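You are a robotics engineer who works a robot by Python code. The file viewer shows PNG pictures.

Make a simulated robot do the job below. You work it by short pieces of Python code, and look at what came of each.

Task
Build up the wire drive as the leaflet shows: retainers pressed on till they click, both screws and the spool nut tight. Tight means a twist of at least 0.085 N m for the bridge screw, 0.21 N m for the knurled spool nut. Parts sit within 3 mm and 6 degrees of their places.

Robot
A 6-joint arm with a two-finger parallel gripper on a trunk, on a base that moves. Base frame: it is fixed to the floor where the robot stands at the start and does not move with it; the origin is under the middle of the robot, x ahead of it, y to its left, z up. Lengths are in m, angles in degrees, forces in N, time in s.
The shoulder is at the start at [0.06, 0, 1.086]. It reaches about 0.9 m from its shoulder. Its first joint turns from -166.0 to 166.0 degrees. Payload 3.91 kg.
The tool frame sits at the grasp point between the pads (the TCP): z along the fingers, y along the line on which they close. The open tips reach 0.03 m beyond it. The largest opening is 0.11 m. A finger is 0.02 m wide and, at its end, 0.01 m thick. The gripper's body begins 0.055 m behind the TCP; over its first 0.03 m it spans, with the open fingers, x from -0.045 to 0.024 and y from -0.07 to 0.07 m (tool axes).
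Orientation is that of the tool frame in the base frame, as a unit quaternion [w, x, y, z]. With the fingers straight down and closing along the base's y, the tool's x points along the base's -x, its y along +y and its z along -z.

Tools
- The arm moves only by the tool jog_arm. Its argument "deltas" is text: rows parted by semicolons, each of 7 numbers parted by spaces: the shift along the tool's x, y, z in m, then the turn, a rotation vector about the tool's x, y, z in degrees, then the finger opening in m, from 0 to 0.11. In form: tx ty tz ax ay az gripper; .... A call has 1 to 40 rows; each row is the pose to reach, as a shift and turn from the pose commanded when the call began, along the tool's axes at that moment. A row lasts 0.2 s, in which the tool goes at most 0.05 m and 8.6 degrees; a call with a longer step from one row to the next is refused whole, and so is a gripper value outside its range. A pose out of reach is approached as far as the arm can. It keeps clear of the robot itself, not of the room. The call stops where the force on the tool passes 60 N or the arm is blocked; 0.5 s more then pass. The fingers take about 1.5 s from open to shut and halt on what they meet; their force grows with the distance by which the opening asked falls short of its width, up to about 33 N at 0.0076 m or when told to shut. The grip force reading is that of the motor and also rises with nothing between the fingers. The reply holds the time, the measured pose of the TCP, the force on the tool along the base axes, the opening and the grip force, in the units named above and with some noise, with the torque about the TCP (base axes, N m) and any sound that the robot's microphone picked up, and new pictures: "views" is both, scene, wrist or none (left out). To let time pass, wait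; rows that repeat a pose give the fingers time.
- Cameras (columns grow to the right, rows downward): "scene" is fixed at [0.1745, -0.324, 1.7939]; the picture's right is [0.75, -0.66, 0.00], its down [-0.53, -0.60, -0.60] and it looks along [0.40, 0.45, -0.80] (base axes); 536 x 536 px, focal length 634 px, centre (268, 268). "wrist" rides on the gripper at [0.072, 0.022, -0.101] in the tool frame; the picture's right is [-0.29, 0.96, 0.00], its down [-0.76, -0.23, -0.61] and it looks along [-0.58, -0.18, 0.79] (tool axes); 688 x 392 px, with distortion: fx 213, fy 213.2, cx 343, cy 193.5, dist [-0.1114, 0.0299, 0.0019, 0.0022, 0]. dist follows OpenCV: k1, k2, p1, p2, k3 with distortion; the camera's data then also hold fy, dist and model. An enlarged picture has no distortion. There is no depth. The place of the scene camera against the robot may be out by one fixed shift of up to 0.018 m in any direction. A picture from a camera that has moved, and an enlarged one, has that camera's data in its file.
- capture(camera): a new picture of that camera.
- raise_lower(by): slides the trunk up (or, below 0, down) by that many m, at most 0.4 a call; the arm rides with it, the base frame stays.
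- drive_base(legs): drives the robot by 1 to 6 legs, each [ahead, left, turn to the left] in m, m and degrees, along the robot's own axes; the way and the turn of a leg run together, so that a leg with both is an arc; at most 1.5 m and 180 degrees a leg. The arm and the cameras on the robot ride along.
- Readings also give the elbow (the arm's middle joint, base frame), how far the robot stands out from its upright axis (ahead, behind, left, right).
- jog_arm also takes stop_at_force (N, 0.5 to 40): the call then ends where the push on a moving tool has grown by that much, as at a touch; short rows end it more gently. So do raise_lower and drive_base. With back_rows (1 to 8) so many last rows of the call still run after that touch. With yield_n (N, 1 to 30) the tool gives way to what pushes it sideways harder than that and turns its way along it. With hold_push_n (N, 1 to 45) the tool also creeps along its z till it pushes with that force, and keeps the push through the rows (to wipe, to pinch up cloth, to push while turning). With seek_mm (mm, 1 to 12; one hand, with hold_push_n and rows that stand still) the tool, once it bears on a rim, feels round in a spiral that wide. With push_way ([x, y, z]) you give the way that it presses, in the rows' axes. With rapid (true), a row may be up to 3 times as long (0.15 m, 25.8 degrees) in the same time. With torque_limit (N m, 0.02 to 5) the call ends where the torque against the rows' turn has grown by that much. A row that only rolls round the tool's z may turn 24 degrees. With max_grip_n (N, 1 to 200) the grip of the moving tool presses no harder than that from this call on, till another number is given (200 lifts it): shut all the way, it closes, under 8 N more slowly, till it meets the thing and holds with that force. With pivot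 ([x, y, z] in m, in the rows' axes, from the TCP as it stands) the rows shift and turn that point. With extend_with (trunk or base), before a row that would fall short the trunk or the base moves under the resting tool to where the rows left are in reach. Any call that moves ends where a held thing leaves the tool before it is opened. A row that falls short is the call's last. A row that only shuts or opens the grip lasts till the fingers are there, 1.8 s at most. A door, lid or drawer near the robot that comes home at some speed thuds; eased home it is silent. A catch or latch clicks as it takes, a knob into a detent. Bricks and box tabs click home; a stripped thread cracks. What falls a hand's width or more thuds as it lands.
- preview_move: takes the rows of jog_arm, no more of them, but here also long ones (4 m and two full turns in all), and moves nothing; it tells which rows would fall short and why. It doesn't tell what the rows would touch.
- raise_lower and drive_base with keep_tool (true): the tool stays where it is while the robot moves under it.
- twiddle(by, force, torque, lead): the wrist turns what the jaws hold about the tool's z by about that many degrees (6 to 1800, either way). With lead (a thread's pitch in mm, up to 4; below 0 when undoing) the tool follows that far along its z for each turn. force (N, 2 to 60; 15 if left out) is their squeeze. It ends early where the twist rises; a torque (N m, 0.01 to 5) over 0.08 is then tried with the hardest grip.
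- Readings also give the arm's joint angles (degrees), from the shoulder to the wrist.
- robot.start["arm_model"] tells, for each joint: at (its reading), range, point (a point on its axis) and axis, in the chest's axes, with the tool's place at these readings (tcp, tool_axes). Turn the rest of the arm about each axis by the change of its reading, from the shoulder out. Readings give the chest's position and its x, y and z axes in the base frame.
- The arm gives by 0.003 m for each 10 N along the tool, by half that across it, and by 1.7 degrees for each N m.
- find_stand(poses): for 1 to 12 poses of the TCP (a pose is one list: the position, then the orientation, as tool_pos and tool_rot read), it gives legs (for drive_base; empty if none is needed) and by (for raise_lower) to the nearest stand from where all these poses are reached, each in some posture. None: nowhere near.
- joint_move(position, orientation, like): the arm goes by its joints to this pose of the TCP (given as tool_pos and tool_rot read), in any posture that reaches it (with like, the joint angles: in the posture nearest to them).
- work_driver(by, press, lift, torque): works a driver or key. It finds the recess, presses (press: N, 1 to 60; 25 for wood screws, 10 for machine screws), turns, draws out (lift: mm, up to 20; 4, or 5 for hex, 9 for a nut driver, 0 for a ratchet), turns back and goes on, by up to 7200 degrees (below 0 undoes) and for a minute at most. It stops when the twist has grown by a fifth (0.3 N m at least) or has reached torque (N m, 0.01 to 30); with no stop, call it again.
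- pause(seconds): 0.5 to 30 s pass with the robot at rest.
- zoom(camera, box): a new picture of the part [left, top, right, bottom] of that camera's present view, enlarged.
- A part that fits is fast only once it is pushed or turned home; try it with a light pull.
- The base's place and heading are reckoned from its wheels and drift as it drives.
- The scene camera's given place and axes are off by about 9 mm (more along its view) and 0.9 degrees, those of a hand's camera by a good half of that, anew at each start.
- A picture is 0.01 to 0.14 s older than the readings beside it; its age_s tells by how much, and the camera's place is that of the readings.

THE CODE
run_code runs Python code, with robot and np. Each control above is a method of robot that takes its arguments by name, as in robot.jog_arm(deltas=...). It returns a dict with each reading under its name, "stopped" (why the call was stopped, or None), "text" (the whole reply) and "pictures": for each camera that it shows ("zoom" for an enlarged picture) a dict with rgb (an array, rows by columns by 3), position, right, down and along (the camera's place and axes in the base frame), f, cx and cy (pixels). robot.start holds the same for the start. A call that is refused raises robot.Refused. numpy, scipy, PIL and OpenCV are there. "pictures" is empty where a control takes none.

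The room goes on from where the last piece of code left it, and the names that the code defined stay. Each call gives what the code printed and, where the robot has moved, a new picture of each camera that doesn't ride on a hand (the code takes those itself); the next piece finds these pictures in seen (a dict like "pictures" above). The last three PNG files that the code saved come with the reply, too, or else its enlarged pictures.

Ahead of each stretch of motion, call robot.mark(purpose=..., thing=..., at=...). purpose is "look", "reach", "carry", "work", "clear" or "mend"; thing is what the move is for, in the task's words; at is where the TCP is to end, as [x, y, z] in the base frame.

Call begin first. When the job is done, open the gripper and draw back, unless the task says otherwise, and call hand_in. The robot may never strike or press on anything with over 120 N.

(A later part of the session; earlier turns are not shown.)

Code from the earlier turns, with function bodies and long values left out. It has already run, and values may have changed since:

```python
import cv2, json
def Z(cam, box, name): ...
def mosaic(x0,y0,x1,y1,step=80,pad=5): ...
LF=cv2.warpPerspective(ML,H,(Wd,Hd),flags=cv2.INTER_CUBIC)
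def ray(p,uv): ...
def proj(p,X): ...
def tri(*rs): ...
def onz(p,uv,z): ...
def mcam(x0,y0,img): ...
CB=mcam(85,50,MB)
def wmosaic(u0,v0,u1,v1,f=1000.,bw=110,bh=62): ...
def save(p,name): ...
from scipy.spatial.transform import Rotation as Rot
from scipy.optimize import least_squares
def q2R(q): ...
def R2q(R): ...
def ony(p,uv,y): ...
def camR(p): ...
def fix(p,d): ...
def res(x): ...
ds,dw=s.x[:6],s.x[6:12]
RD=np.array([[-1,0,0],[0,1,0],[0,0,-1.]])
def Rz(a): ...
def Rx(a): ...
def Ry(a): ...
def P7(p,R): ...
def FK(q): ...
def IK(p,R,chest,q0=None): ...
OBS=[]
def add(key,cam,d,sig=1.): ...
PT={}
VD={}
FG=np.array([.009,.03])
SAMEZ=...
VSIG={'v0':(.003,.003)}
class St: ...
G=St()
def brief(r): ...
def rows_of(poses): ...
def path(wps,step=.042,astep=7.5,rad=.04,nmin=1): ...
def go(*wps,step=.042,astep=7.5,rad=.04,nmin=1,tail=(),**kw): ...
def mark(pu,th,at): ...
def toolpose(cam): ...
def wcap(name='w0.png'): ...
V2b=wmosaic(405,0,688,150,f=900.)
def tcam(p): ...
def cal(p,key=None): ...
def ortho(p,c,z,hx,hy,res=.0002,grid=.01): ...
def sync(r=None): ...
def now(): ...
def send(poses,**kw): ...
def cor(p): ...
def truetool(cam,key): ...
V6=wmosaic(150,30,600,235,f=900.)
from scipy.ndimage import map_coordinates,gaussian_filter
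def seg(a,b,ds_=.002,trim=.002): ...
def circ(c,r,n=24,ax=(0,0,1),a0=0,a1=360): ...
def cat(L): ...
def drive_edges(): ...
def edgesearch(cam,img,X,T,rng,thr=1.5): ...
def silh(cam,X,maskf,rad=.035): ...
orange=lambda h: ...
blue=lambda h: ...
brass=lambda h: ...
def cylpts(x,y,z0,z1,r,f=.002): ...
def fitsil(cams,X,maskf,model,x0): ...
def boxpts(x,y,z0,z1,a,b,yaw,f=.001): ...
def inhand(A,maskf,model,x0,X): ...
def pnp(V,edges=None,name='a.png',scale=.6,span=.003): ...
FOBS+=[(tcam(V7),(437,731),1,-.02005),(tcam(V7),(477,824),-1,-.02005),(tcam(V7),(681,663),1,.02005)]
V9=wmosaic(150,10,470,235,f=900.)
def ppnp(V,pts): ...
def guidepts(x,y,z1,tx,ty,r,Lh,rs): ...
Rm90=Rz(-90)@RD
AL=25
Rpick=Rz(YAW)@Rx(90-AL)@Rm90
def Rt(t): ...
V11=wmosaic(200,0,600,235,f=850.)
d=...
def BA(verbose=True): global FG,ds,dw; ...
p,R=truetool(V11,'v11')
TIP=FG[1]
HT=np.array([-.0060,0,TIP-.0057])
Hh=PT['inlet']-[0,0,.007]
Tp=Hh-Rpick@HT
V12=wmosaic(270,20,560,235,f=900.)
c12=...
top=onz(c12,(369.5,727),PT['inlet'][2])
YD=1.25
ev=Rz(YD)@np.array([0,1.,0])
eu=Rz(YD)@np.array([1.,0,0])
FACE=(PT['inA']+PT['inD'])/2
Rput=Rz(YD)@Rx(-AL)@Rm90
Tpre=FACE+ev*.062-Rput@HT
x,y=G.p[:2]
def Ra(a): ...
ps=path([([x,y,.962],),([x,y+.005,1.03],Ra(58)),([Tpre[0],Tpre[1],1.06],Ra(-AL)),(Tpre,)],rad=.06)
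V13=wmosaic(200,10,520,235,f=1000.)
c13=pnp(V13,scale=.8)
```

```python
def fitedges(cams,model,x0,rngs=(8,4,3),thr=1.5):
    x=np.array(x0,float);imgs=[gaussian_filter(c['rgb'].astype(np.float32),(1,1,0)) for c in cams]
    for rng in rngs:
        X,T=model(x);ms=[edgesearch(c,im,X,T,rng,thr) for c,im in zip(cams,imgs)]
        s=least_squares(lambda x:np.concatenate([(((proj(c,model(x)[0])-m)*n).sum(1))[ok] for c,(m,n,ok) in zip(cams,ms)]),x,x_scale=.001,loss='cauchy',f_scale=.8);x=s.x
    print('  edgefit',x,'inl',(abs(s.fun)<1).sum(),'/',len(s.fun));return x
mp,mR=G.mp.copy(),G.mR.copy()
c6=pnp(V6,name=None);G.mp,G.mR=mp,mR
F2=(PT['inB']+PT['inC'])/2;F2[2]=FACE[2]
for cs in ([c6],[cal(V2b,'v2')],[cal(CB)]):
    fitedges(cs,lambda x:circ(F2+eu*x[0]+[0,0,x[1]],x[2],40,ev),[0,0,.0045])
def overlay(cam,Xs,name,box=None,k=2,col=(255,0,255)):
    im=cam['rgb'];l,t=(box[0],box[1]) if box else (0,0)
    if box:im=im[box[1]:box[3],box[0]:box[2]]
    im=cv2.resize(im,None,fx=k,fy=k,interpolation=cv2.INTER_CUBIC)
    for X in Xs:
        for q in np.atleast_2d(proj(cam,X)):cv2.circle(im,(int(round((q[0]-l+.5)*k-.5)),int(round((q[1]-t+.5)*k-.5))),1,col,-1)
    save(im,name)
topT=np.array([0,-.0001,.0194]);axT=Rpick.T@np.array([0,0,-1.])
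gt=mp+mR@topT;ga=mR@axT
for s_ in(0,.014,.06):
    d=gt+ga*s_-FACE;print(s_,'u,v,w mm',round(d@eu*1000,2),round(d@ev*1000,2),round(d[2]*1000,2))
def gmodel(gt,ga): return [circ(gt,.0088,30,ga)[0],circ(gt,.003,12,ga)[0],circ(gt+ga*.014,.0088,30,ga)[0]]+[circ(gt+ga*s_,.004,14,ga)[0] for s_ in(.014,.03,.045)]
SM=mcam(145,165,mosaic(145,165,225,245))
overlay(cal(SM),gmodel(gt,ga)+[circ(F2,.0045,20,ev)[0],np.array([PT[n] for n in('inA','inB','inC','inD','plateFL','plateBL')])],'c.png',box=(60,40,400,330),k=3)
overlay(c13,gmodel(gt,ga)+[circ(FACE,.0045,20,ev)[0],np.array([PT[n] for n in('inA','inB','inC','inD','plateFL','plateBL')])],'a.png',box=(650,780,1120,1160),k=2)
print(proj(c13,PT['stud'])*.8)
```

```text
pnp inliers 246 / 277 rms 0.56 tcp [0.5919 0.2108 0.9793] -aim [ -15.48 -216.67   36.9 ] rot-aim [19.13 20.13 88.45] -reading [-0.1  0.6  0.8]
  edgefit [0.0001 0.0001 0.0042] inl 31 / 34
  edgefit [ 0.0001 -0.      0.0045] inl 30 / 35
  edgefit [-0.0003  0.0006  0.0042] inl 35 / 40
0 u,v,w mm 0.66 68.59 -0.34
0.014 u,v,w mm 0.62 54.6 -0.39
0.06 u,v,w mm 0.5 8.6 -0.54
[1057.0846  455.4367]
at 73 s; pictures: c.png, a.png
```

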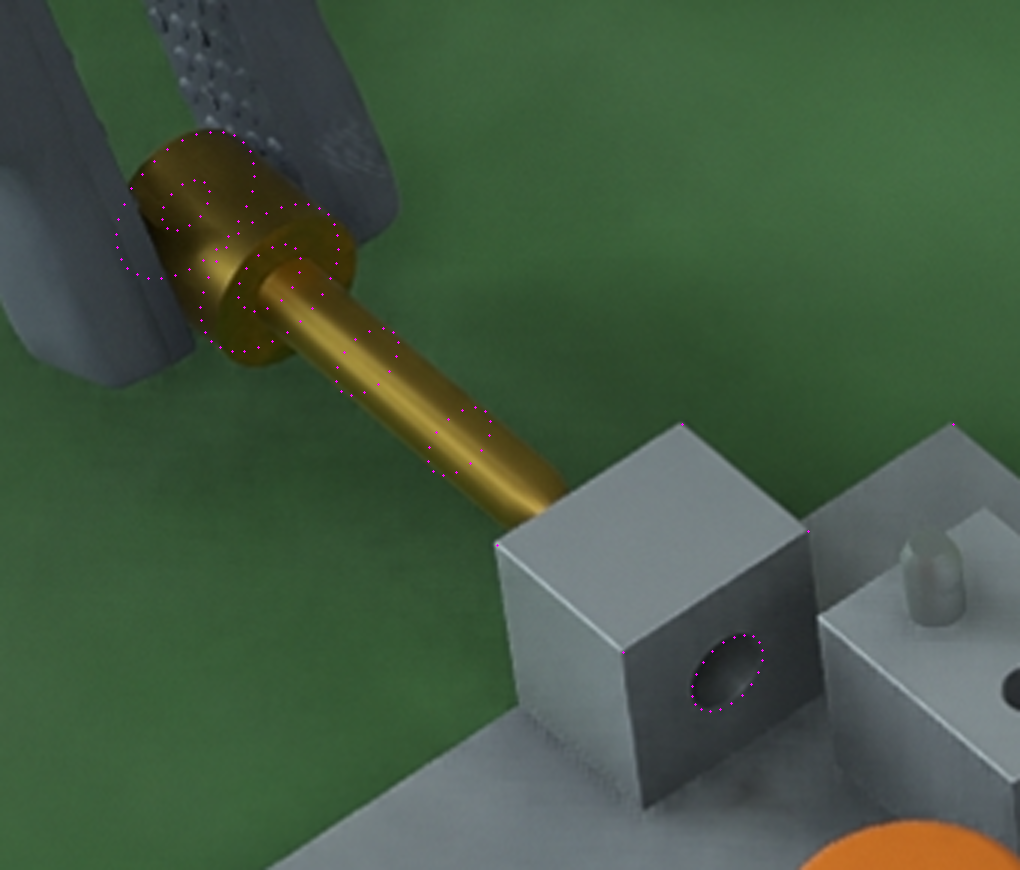

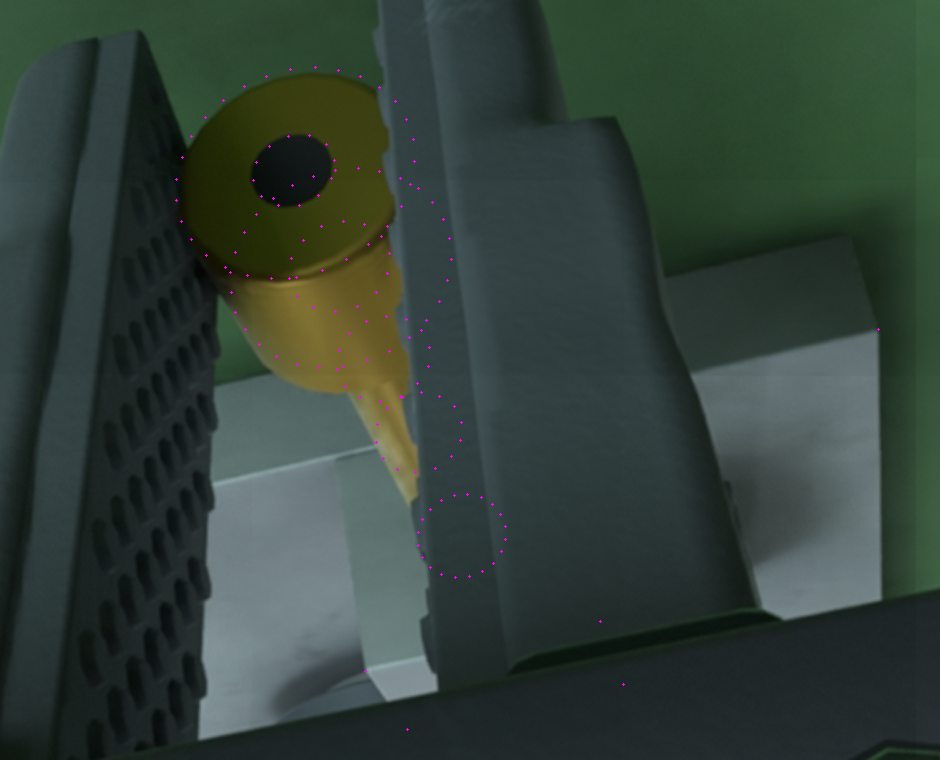

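```python
a=G.p-eu*.0006+[0,0,.0004]
mark('work','brass inlet guide',a-ev*.053)
r=go((a-ev*.004,),(a-ev*.0535,),step=.005,rad=.001,stop_at_force=8)
V14=wmosaic(200,10,520,235,f=1000.);c14=pnp(V14,scale=.6)
gt=G.mp+G.mR@topT;ga=G.mR@axT
for s_ in(0,.016,.06):
    d=gt+ga*s_-FACE;print(s_,'u,v,w mm',round(d@eu*1000,2),round(d@ev*1000,2),round(d[2]*1000,2))
SG=Z('scene',[150,165,240,255],'c.png')
```

```text
clock: 75.5 | tool_pos: [0.6085, 0.3775, 0.9423] | tool_rot: [0.154, 0.684, 0.697, -0.152] | contact_force: [-0.9, 4.2, -1.5] | wrist_torque: [0.15, -0.01, -0.03] | grip_width: 0.0163 | grasp_force: 33.5 | joint angles: [-44.1, 49.5, 0.0, 75.4, -18.7, 73.5, 141.2] | chest [0.1764, 0.103, 1.0869]
   >> joints allow a turn about the tool's z of: [30.0, -310.0]
   at [0.6071 0.3767 0.9429] -aim mm [-0.9  2.7  0. ] deg [ 0.06 -0.   -0.08]
pnp inliers 115 / 138 rms 0.35 tcp [0.6085 0.3763 0.9423] -aim [ 0.47  2.31 -0.57] rot-aim [ 0.06  0.01 -0.08] -reading [ 1.4 -0.4 -0.6]
0 u,v,w mm -0.19 17.54 0.05
0.016 u,v,w mm -0.21 1.54 0.03
0.06 u,v,w mm -0.27 -42.46 -0.01
at 76 s; pictures: scene, a.png, c.png
```

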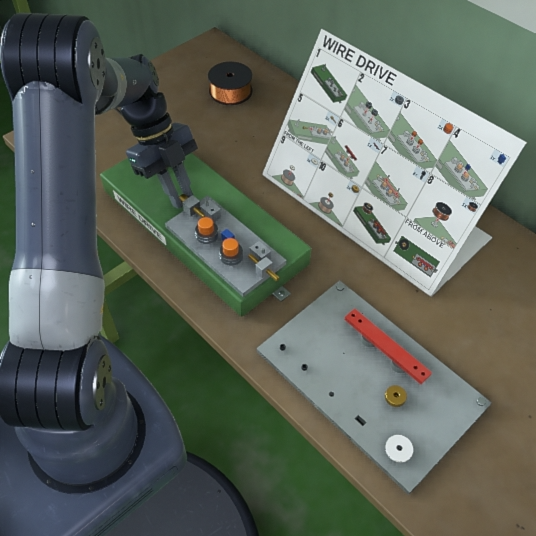

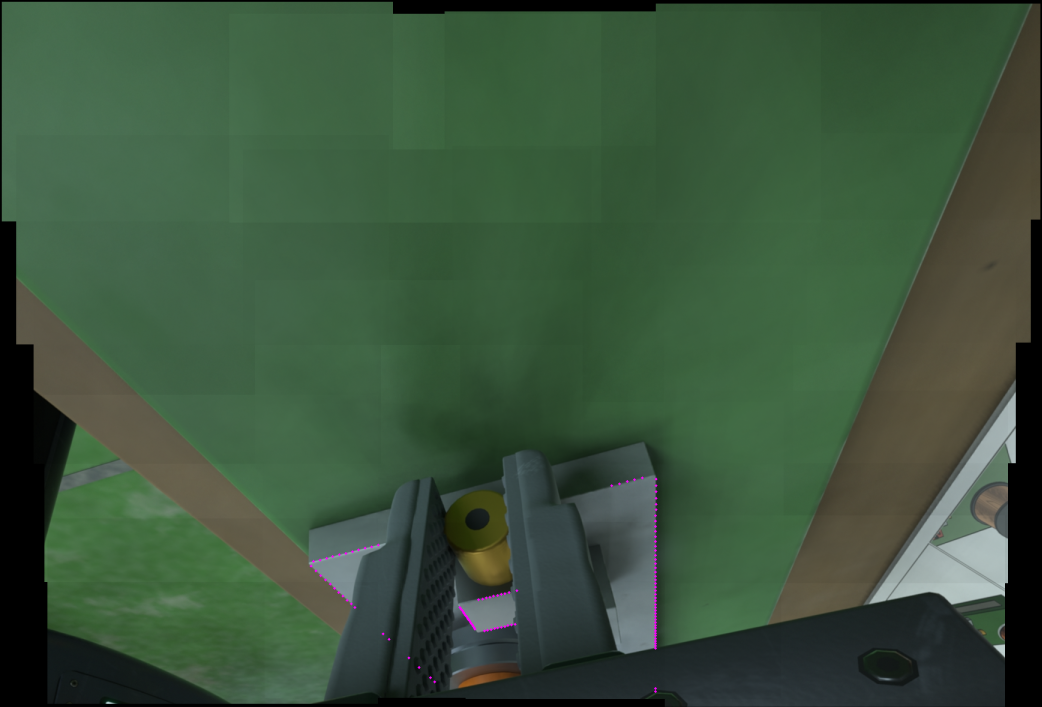

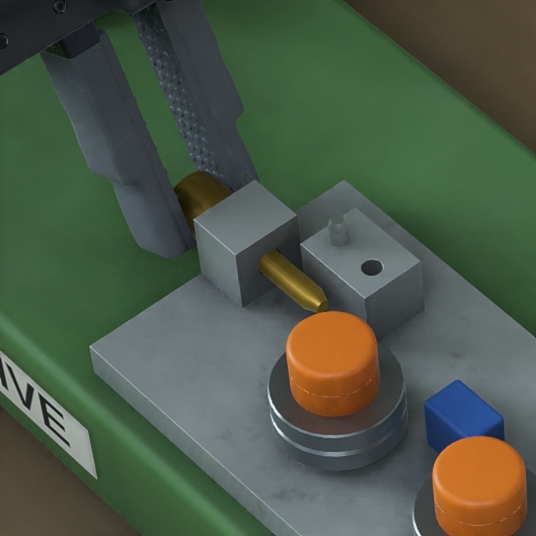

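```python
r=go((G.p-ev*.003,),step=.002,stop_at_force=20)
V14=wmosaic(270,100,470,235,f=1200.);c14=pnp(V14,scale=.8)
gt=G.mp+G.mR@topT;ga=G.mR@axT
for s_ in(0,.016,.06):
    d=gt+ga*s_-FACE;print(s_,'u,v,w mm',round(d@eu*1000,2),round(d@ev*1000,2),round(d[2]*1000,2))
SG=Z('scene',[150,165,240,255],'c.png')
```

```text
clock: 76.3 | tool_pos: [0.6085, 0.3773, 0.9425] | tool_rot: [0.151, 0.684, 0.698, -0.149] | contact_force: [-1.8, 14.7, -3.5] | wrist_torque: [0.26, 0.03, -0.07] | grip_width: 0.0163 | grasp_force: 32.9 | joint angles: [-43.9, 49.2, 0.0, 75.8, -18.5, 73.0, 141.0] | chest [0.1749, 0.106, 1.0873]
   >> joints allow a turn about the tool's z of: [30.0, -310.0]
   at [0.6073 0.3761 0.9435] -aim mm [-0.7  5.1  0.7] deg [ 0.46  0.01 -0.11]
pnp inliers 120 / 133 rms 0.39 tcp [0.6085 0.3763 0.9425] -aim [ 0.46  5.26 -0.33] rot-aim [ 0.46  0.02 -0.1 ] -reading [ 1.2  0.1 -1. ]
0 u,v,w mm -0.14 17.62 0.23
0.016 u,v,w mm -0.17 1.62 0.1
0.06 u,v,w mm -0.25 -42.38 -0.25
at 76 s; pictures: scene, a.png, c.png
```

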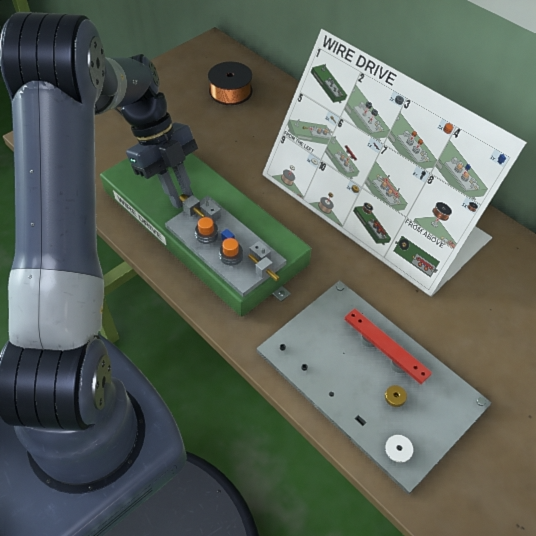

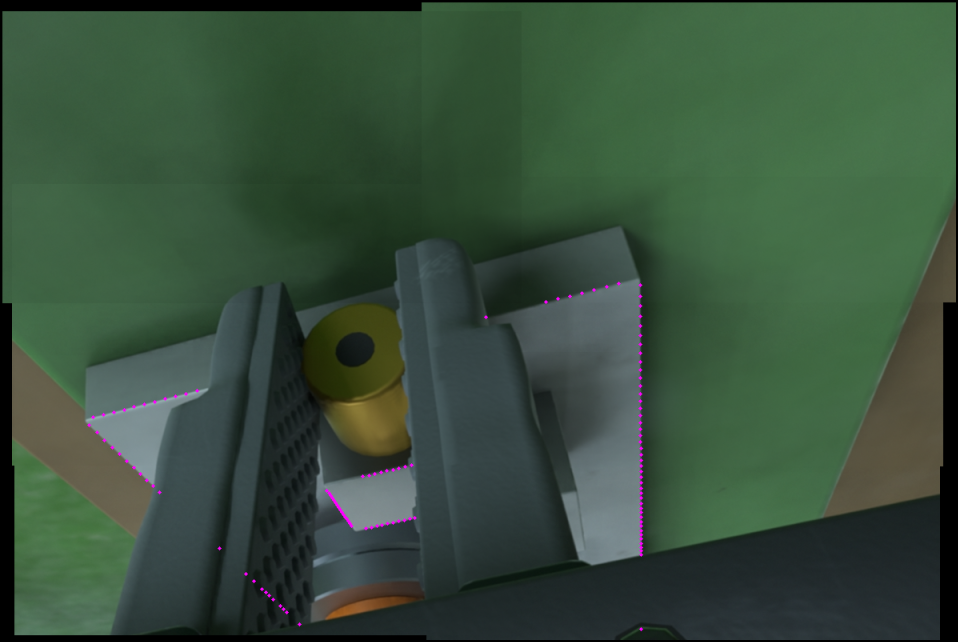

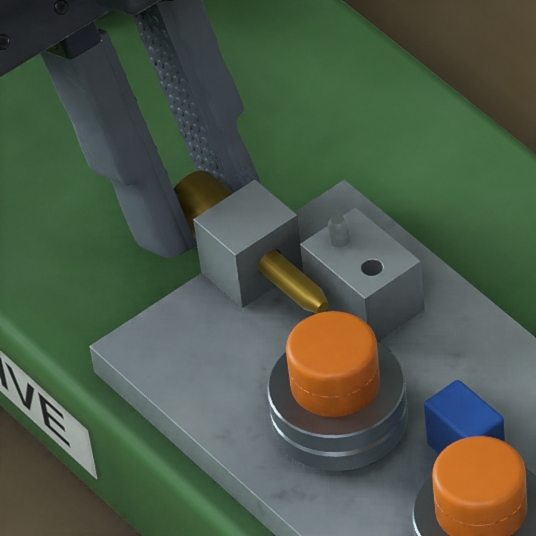

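```python
mp,mR=G.mp.copy(),G.mR.copy()
c13=pnp(V13,name=None);p13,R13=G.mp.copy(),G.mR.copy();G.mp,G.mR=mp,mR
gt3=p13+R13@topT;ga3=R13@axT
# rings in the scene view taken before insertion
x=fitedges([cal(SM)],lambda x:circ(gt3+ga3*x[0]+eu*x[1],x[2],40,ga3,-110,70),[.017,0,.0085],thr=1.)
x=fitedges([cal(SM)],lambda x:circ(gt3+ga3*x[0],.0085,20,ga3,70,140),[0],thr=1.)
x=fitedges([c13],lambda x:circ(gt3+ga3*x[0],.0085,20,ga3,80,150),[0.017],thr=1.)
x=fitedges([c13],lambda x:circ(gt3+ga3*x[0]+eu*x[1],x[2],40,ga3,80,300),[0.0,0,.0085],thr=1.)
overlay(c14,[circ(FACE,.0085,40,ev)[0]],'a.png',box=(340,350,600,680),k=3)
print('tip',[(onz(cal(SG),(322,305),FACE[2])-FACE)@e for e in(eu,ev)])
save(cv2.resize(LF[1170:1380,1660:1950],None,fx=4,fy=4,interpolation=cv2.INTER_CUBIC),'b.png')
```

```text
pnp inliers 67 / 82 rms 0.42 tcp [0.6082 0.4273 0.9419] -aim [ 0.09 56.33 -0.95] rot-aim [ 0.19 -0.2  -0.16] -reading [ 1.  -0.   0.5]
  edgefit [ 0.0167 -0.      0.009 ] inl 31 / 34
  edgefit [-0.0009] inl 20 / 20
  edgefit [0.0191] inl 15 / 20
  edgefit [-0.0001 -0.0002  0.0083] inl 32 / 36
tip [np.float64(0.0004193803086832635), np.float64(-0.04350000748774871)]
at 76 s; pictures: a.png, b.png
```

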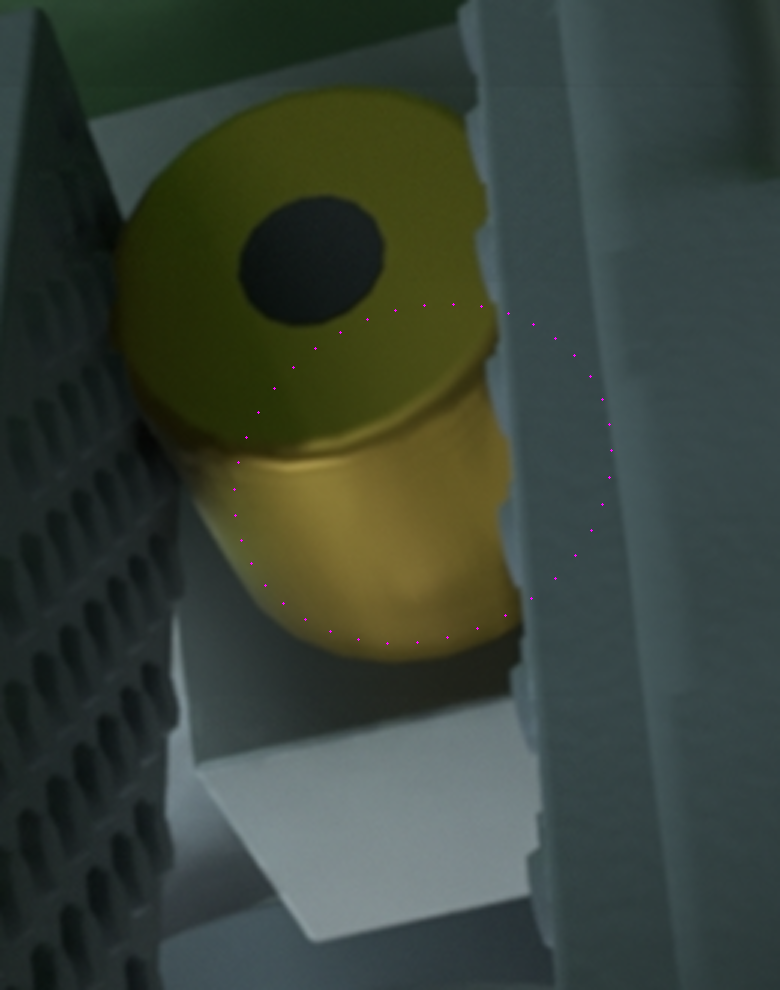

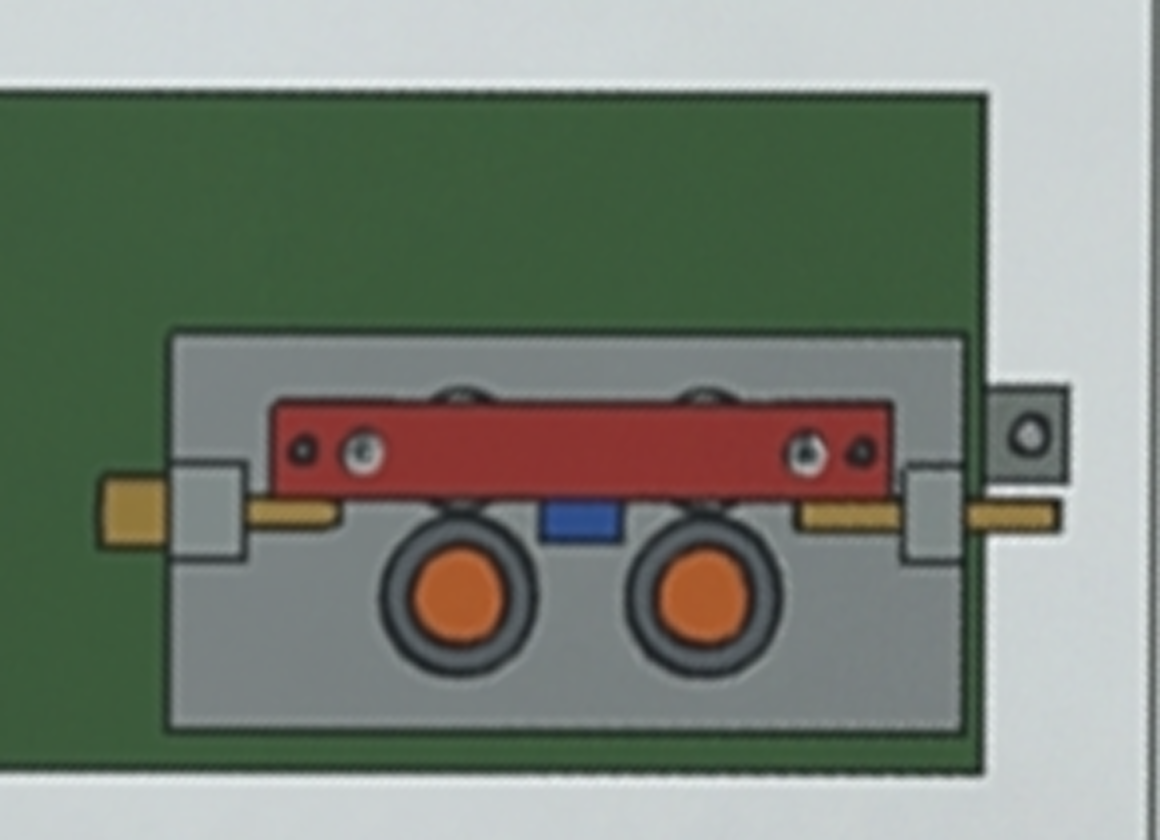

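```python
A_=onz(c12,(866,368),PT['br1'][2]);B_=onz(c12,(995,330),PT['br1'][2])
th=least_squares(lambda t:proj(c12,A_-[0,0,t[0]])-[857,408],[.009]).x[0];print('bar width',np.linalg.norm(A_-B_),'thick',th)
BC=(PT['br2']+PT['br3'])/2;print(BC)
mark('clear','brass inlet guide',[.608,.39,1.0])
a=G.p+ev*.0035
send([(a,G.R,0.0),(a,G.R,.030)])
T=np.array([BC[0]+.0003,BC[1]+.0005,BC[2]-th+TIP]);print(T)
Rb=Rz(.95)@Rm90
mark('reach','red bridge',T)
go((G.p+[0,.02,.085],None,.038),([T[0],T[1],1.025],Rb),(T+[0,0,.022],),rad=.05)
V15=wmosaic(200,10,520,235,f=900.);save(V15,'a.png');print(V15['rgb'].shape)
for n in ('screw1','screw2','br1','br2','tray4','tray3'):print(n,proj(cal(V15),PT[n]).round(1))
SG=Z('scene',[160,175,250,265],'c.png')
```

```text
bar width 0.023864459784699275 thick 0.009507021362714837
[ 0.6757 -0.0731  0.89  ]
clock: 77.1 | tool_pos: [0.6069, 0.3739, 0.943] | tool_rot: [0.155, 0.684, 0.696, -0.154] | contact_force: [-0.6, -0.2, -0.8] | wrist_torque: [0.0, 0.0, 0.02] | grip_width: 0.0301 | grasp_force: 0.1 | joint angles: [-44.1, 49.5, 0.0, 75.4, -18.9, 73.6, 141.3] | chest [0.1751, 0.103, 1.0858]
   >> joints allow a turn about the tool's z of: [30.0, -310.0]
   at [0.6075 0.3736 0.9417] -aim mm [-0.5 -1.  -1.2] deg [-0.1   0.04 -0.18]
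[ 0.676  -0.0726  0.9086]
clock: 81.7 | tool_pos: [0.6761, -0.0729, 0.9276] | tool_rot: [0.0, 0.702, 0.712, 0.0] | contact_force: [-0.1, -0.5, 0.8] | wrist_torque: [0.01, -0.01, -0.03] | grip_width: 0.0384 | grasp_force: 0.1 | joint angles: [21.7, 44.0, 0.0, 85.0, 0.1, 51.0, 67.4] | chest [0.1755, 0.1025, 1.0867]
   >> joints allow a turn about the tool's z of: [100.0, -240.0]
   at [ 0.6759 -0.0724  0.9296] -aim mm [-0.1  0.2 -1.1] deg [ 0.17  0.01 -0.12]
(1061, 1562, 3)
screw1 [-312.6  164.3]
screw2 [-42.6 513. ]
br1 [560.6 244.2]
br2 [601.2 368.4]
tray4 [-625.3  -19.9]
tray3 [ 794.6 -850. ]
at 82 s; pictures: scene, a.png, c.png
```

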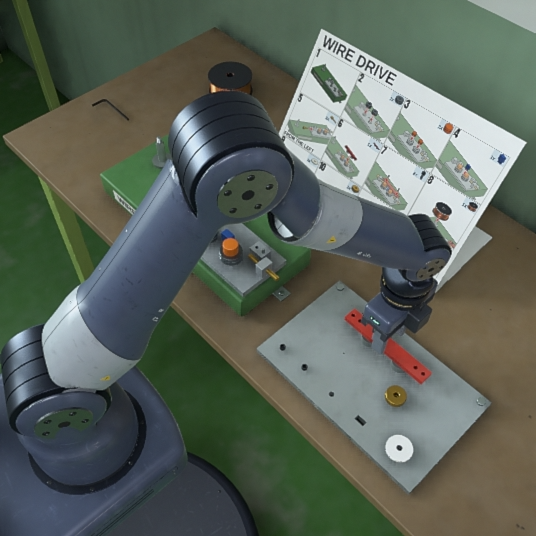

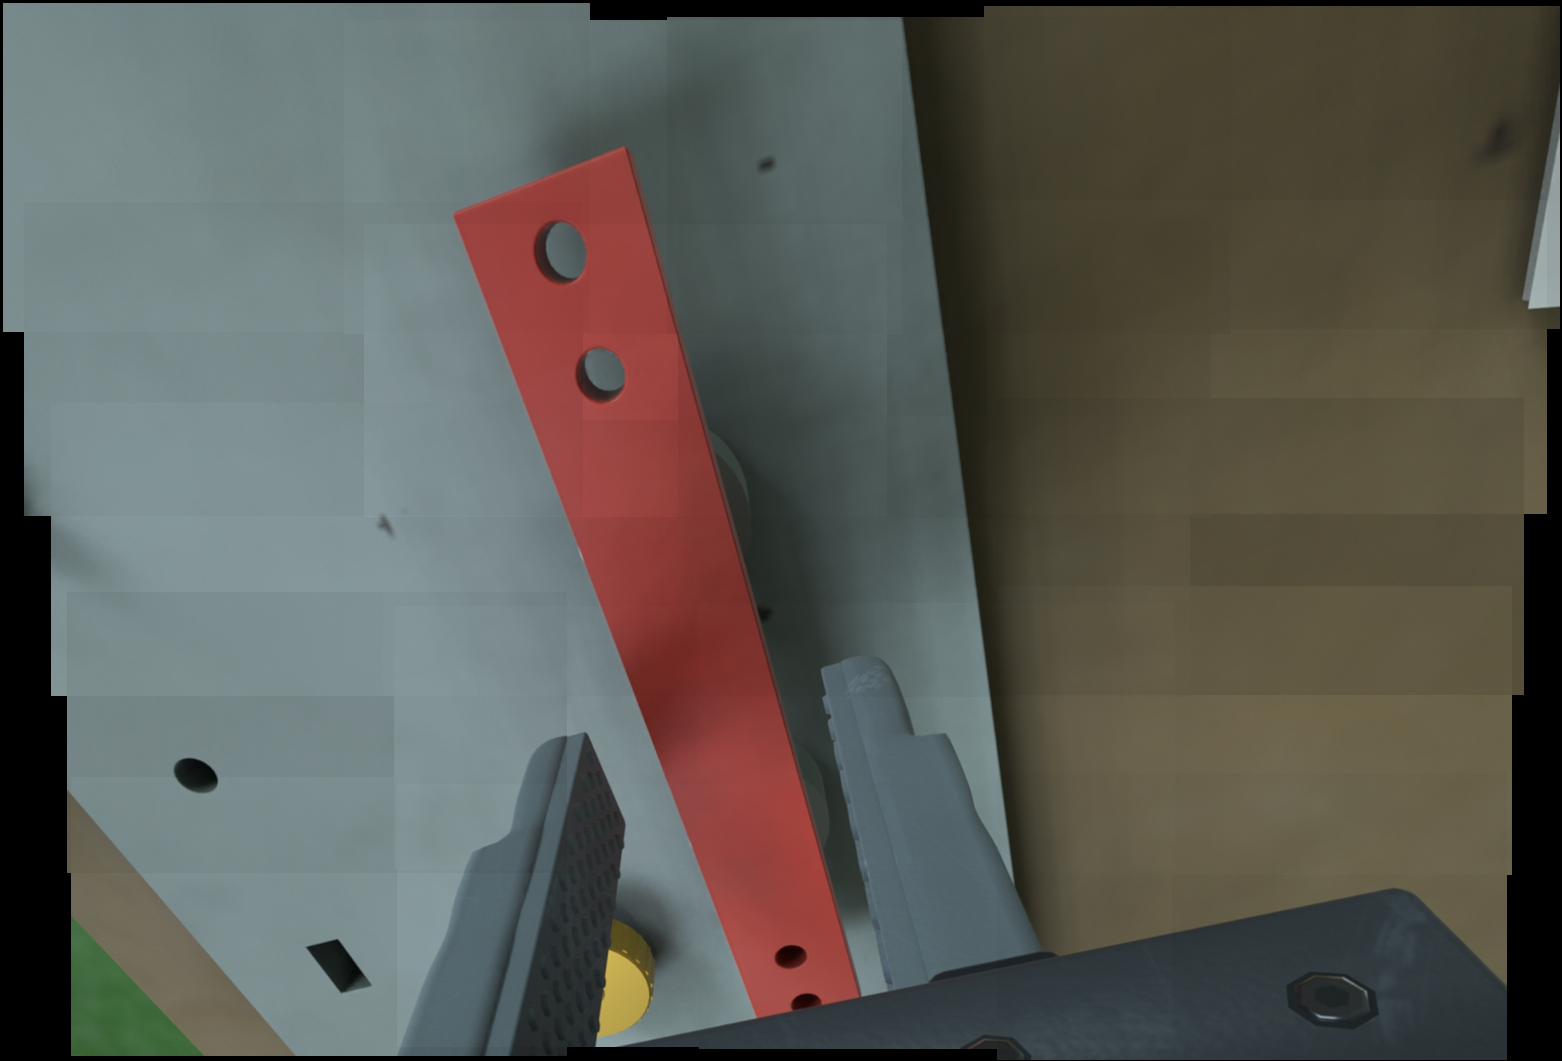

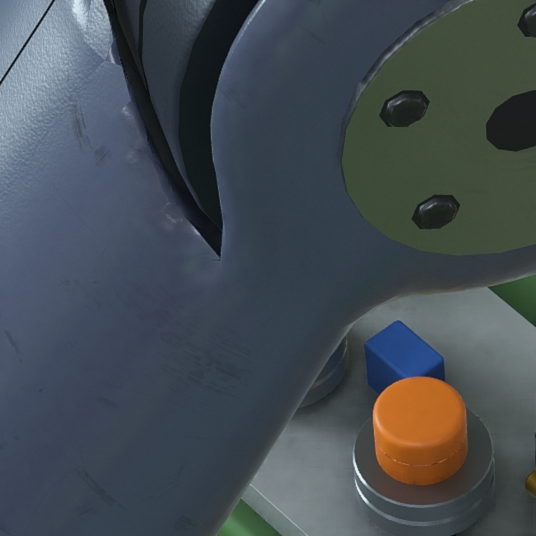

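```python
c15=ppnp(V15,dict(br1=(560.5,252),br2=(600.5,375),br3=(791,957)))
go((cor([BC[0],BC[1],T[2]]),),step=.02,tail=[0.0])
V16=wmosaic(270,10,430,235,f=900.);print(V16['rgb'].shape)
def br_edges():
    e=(PT['br1']-PT['br4']);e/=np.linalg.norm(e);n=np.array([e[1],-e[0],0])
    return cat([circ(k,.0033) for k in('br1','br2','br3')]+[seg(BC+e*.081+s*n*.012,BC-e*.05+s*n*.012) for s in(1,-1)]+[seg(BC+e*.081+n*.012,BC+e*.081-n*.012,.001)])
c16=pnp(V16,br_edges(),scale=.8)
print('bridge centre in tool',G.mR.T@(BC-G.mp))
```

```text
ppnp res [-0.2  0.2  0.1 -0.2  0.3  0. ] tcp [ 0.6764 -0.0716  0.9302] -aim [ 0.38  1.01 -0.42] -reading [0.5 0.8 0.6]
clock: 83.2 | tool_pos: [0.674, -0.0755, 0.9072] | tool_rot: [-0.001, 0.702, 0.712, 0.0] | contact_force: [0.3, -0.3, 0.6] | wrist_torque: [0.01, -0.01, 0.02] | grip_width: 0.0235 | grasp_force: 32.8 | joint angles: [21.9, 46.3, 0.0, 85.6, 0.1, 48.2, 67.2] | chest [0.1755, 0.1024, 1.0867]
   >> joints allow a turn about the tool's z of: [100.0, -240.0]
   at [ 0.6737 -0.0745  0.9088] -aim mm [-1.7 -0.3 -0.2] deg [-0.02  0.01 -0.09]
(1030, 794, 3)
pnp inliers 136 / 170 rms 0.33 tcp [ 0.6763 -0.0729  0.9106] -aim [0.98 1.23 1.55] rot-aim [-0.02  0.01 -0.08] -reading [2.6 1.6 1.8]
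bridge centre in tool [-0.0002 -0.0006  0.0206]
at 83 s; pictures: scene, a.png
```

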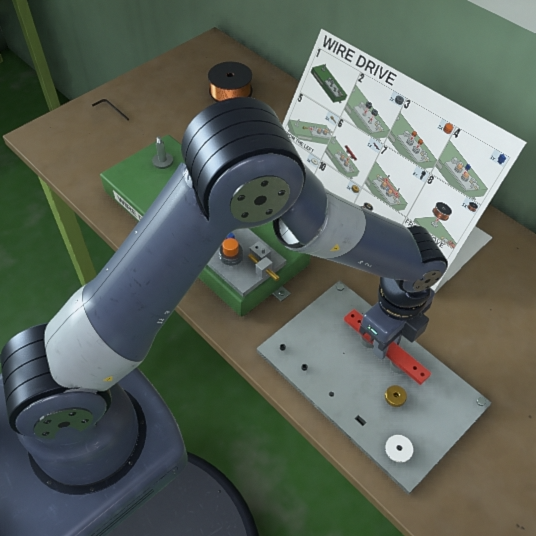

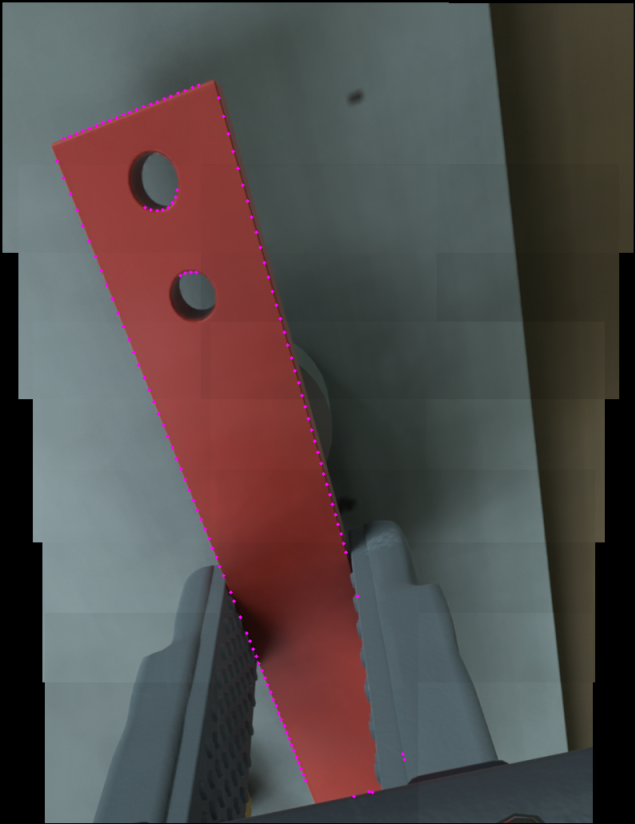

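```python
Tc=cal(tcam(V16));b1=onz(Tc,(192.5,226),.0186);b2=onz(Tc,(241,369),.0186);print(b1,b2)
HC=(PT['holeL']+PT['holeR'])/2;e_=PT['holeL']-PT['holeR'];print(HC,np.degrees(np.arctan2(-e_[0],e_[1])))
Rb2=Rz(YD+.08)@Rm90
mark('carry','red bridge',[HC[0],HC[1],.9627])
x,y=G.p[:2];T=np.array([HC[0]-.0002,HC[1]-.0008,.986])
go(([x,y,1.035],),([T[0],T[1],1.045],Rb2),(T,),rad=.04)
V17=wmosaic(130,0,470,235,f=900.);c17=pnp(V17,scale=.8)
SG=Z('scene',[195,190,285,280],'c.png')
```

```text
[ 0.0728 -0.0002  0.0186] [ 0.0579 -0.0002  0.0186]
[0.6271 0.2434 0.9346] 1.1936926024776857
clock: 86.5 | tool_pos: [0.6257, 0.2417, 0.984] | tool_rot: [0.002, 0.7, 0.715, -0.002] | contact_force: [0.0, 0.0, -2.7] | wrist_torque: [0.0, 0.0, 0.02] | grip_width: 0.0235 | grasp_force: 32.5 | joint angles: [-19.9, 31.1, 0.0, 95.3, -0.2, 53.7, 108.7] | chest [0.176, 0.1037, 1.0874]
   >> joints allow a turn about the tool's z of: [60.0, -280.0]
   at [0.626  0.2439 0.9861] -aim mm [-0.9  1.3  0.1] deg [-0.35  0.09 -0.12]
pnp inliers 183 / 189 rms 0.37 tcp [0.6267 0.2439 0.985 ] -aim [-0.15  1.25 -1.  ] rot-aim [-0.34  0.08 -0.1 ] -reading [ 0.8 -0.1 -1.1]
at 86 s; pictures: scene, a.png, c.png
```

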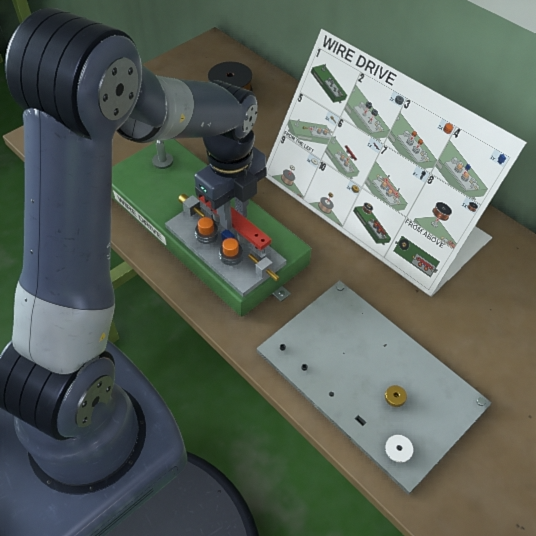

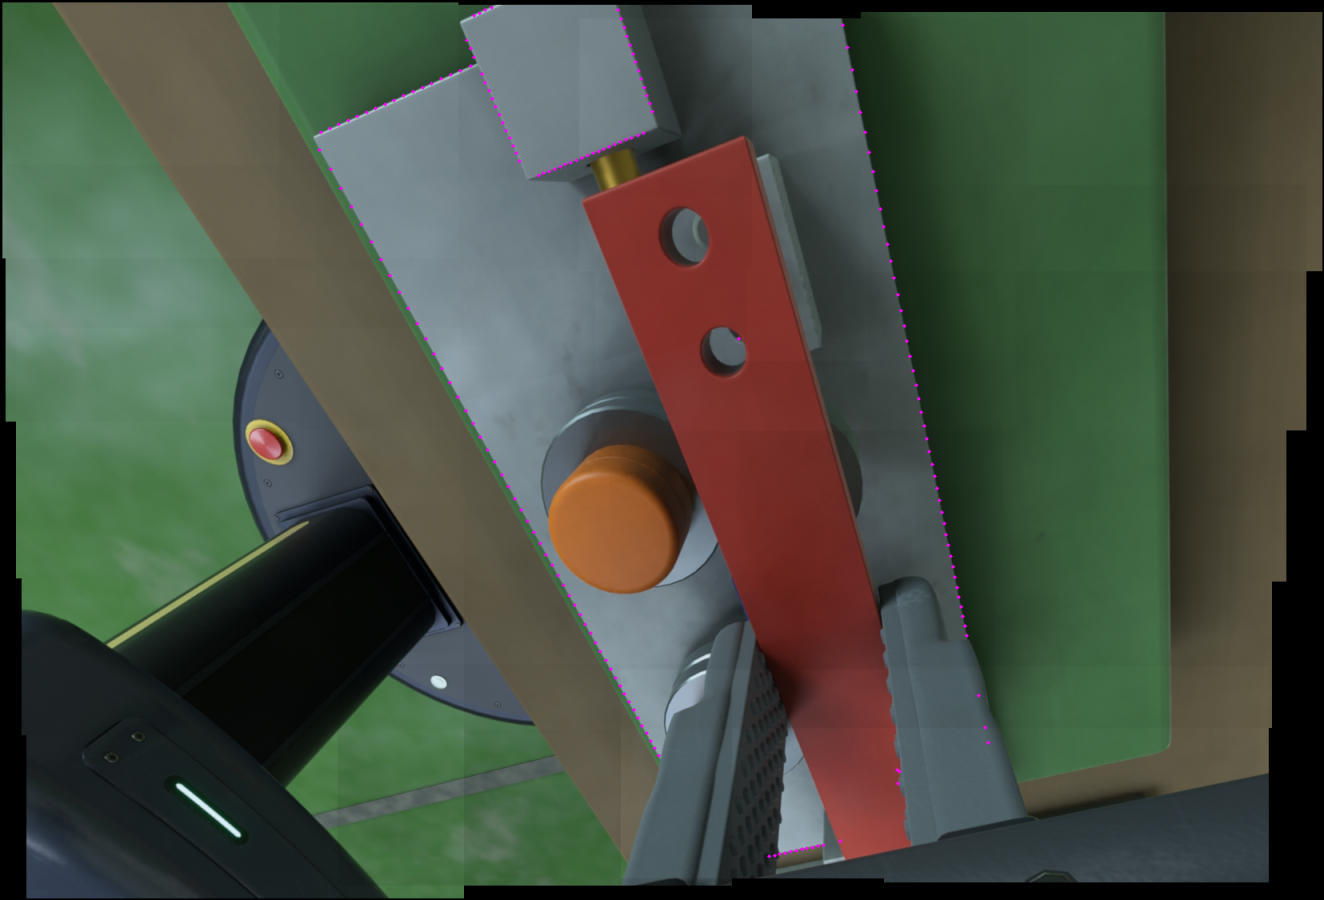

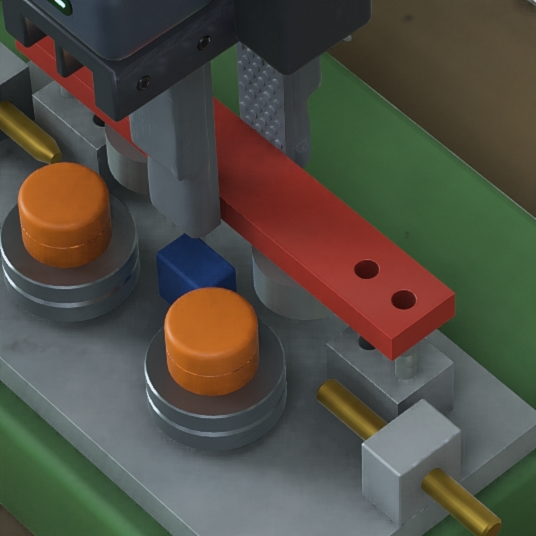

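```python
Tc=cal(tcam(V17));b1n=onz(Tc,np.array((684.5,237))/.8,.0186);b2n=onz(Tc,np.array((723.5,352))/.8,.0186);print(b1n,b2n)
L=G.mp+G.mR@b2n;Rr=G.mp+G.mR@(b2n-[.1158,0,0]);print('L',(L-PT['holeL'])*1000,'R',(Rr-PT['holeR'])*1000)
print(proj(cal(SG),Rr),(onz(cal(SG),(366.5,269.5),Rr[2])-PT['holeR'])*1000)
```

```text
[ 0.0727 -0.0001  0.0186] [ 0.0578 -0.0002  0.0186]
L [-0.5726  0.1806 31.417 ] R [-0.503   0.3157 32.1058]
[365.82   269.6695] [-0.323   0.2355 32.1058]
at 86 s; pictures: none, as the robot has not moved
```

```python
a=G.p+[.0005,-.0002,0];Rn=Rx(.25)@G.R
r=go((a+[0,0,-.003],Rn),(a+[0,0,-.0250],),step=.004,rad=.001,stop_at_force=12)
V18=wmosaic(130,0,470,235,f=900.);c18=pnp(V18,scale=.7)
SG=Z('scene',[195,195,285,285],'c.png')
```

```text
clock: 88.3 | tool_pos: [0.6257, 0.2428, 0.9613] | tool_rot: [0.002, 0.699, 0.715, 0.002] | contact_force: [-0.8, -0.4, 3.5] | wrist_torque: [0.21, 0.1, 0.11] | grip_width: 0.0235 | grasp_force: 32.8 | joint angles: [-19.7, 33.6, 0.0, 96.3, 0.0, 49.9, 108.4] | chest [0.1757, 0.1037, 1.0875]
   >> joints allow a turn about the tool's z of: [60.0, -280.0]
   at [0.6275 0.2425 0.9635] -aim mm [0.1 0.1 2.5] deg [-0.2  -0.12  0.03]
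pnp inliers 164 / 174 rms 0.29 tcp [0.6272 0.2439 0.963 ] -aim [-0.15  1.47  2.05] rot-aim [-0.2  -0.11 -0.01] -reading [-0.3  1.4 -0.5]
at 88 s; pictures: scene, a.png, c.png
```

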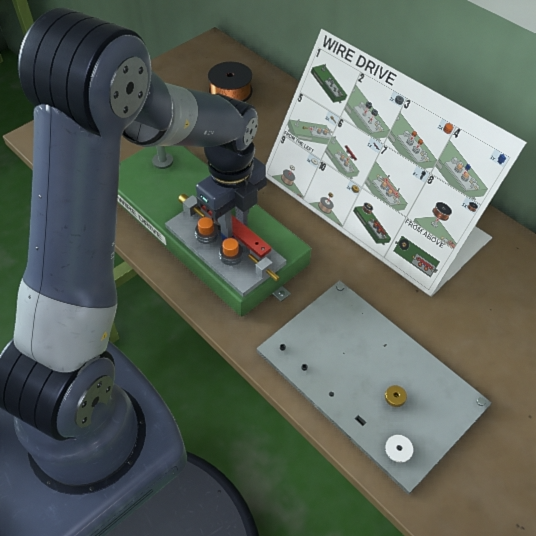

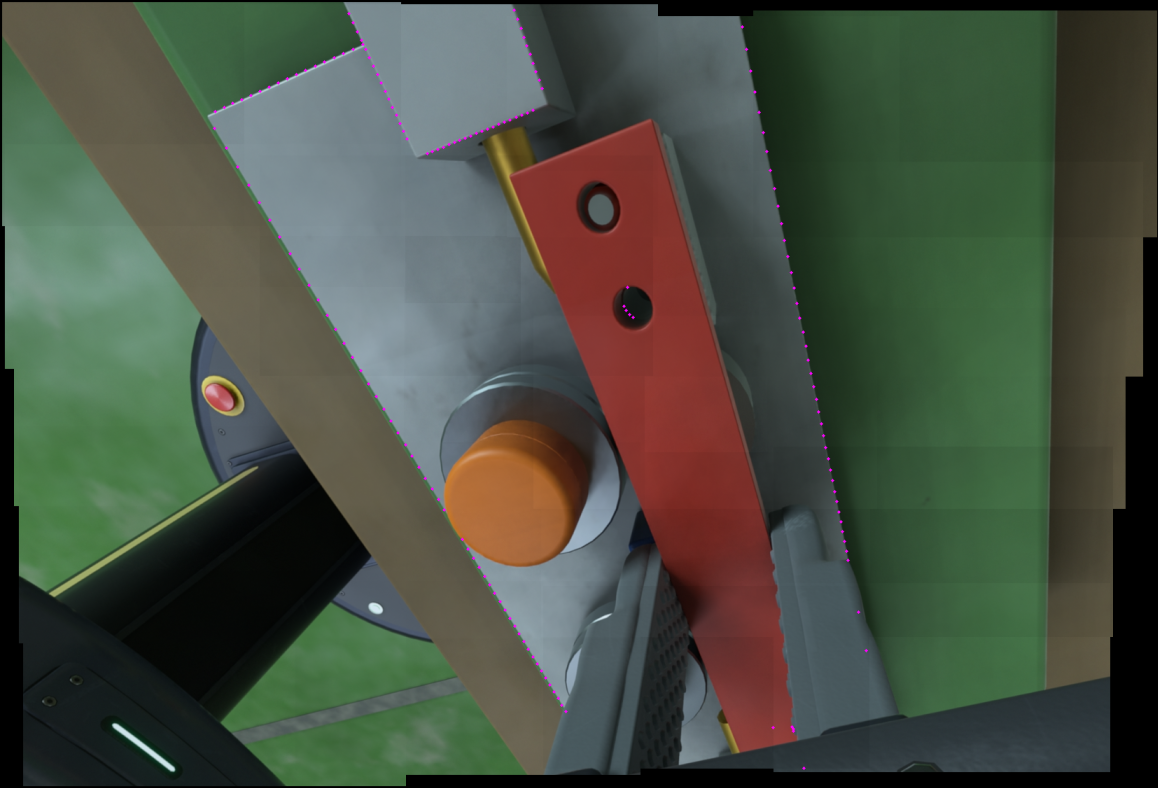

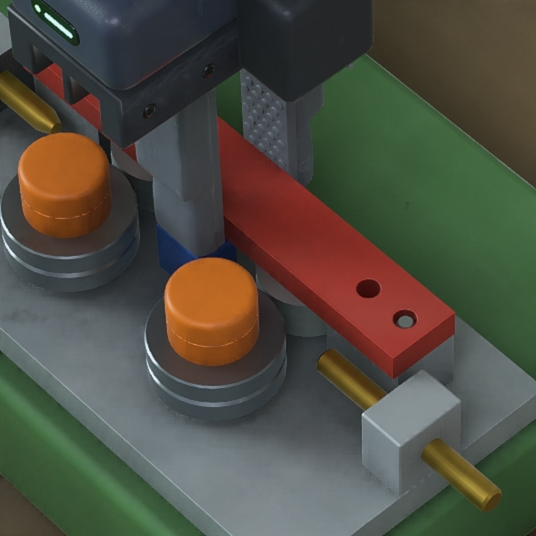

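```python
mark('clear','red bridge',[HC[0],HC[1],1.0])
send([(G.p+[0,0,.0015],G.R,.032)])
R0c=Rz(YD+.1)@RD
T=np.array([PT['screw1'][0],PT['screw1'][1]+.0007,.8947])
mark('reach','first screw',T)
x,y=G.p[:2]
go(([x,y,1.03],None,.032),([T[0],T[1],1.01],R0c,.024),(T+[0,0,.016],),rad=.045)
V19=wmosaic(200,10,560,235,f=900.);save(V19,'a.png');print(V19['rgb'].shape)
for n in ('screw1','screw2','tray4','tray3'):print(n,proj(cal(V19),PT[n]).round(1))
SM2=mcam(165,180,mosaic(165,180,295,300));save(SM2,'c.png')
```

```text
clock: 89.1 | tool_pos: [0.6273, 0.2427, 0.9613] | tool_rot: [0.001, 0.699, 0.715, 0.001] | contact_force: [1.8, -0.4, 2.3] | wrist_torque: [0.0, 0.02, 0.05] | grip_width: 0.0317 | grasp_force: 0.1 | joint angles: [-19.7, 33.7, 0.0, 96.2, 0.0, 50.0, 108.4] | chest [0.1759, 0.1037, 1.0873]
   >> joints allow a turn about the tool's z of: [60.0, -280.0]
   at [0.6277 0.242  0.9624] -aim mm [ 0.3 -0.4 -0.1] deg [-0.3  -0.11 -0.05]
clock: 93.2 | tool_pos: [0.555, 0.0425, 0.9104] | tool_rot: [0.001, -0.011, 1.0, 0.0] | contact_force: [0.2, -0.4, -0.1] | wrist_torque: [-0.01, -0.03, 0.01] | grip_width: 0.0236 | grasp_force: 0.1 | joint angles: [10.5, 31.6, 0.0, 115.1, -0.1, 33.2, -11.7] | chest [0.1758, 0.1032, 1.0874]
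   >> joints allow a turn about the tool's z of: [180.0, -160.0]
   at [0.556  0.0429 0.9114] -aim mm [-0.1  0.2  0.7] deg [-0.11 -0.11 -0.14]
(1069, 1739, 3)
screw1 [712.2 719.4]
screw2 [456.4 787.4]
tray4 [839.4 485.3]
tray3 [ 978.6 1186.3]
at 93 s; pictures: scene, a.png, c.png
```

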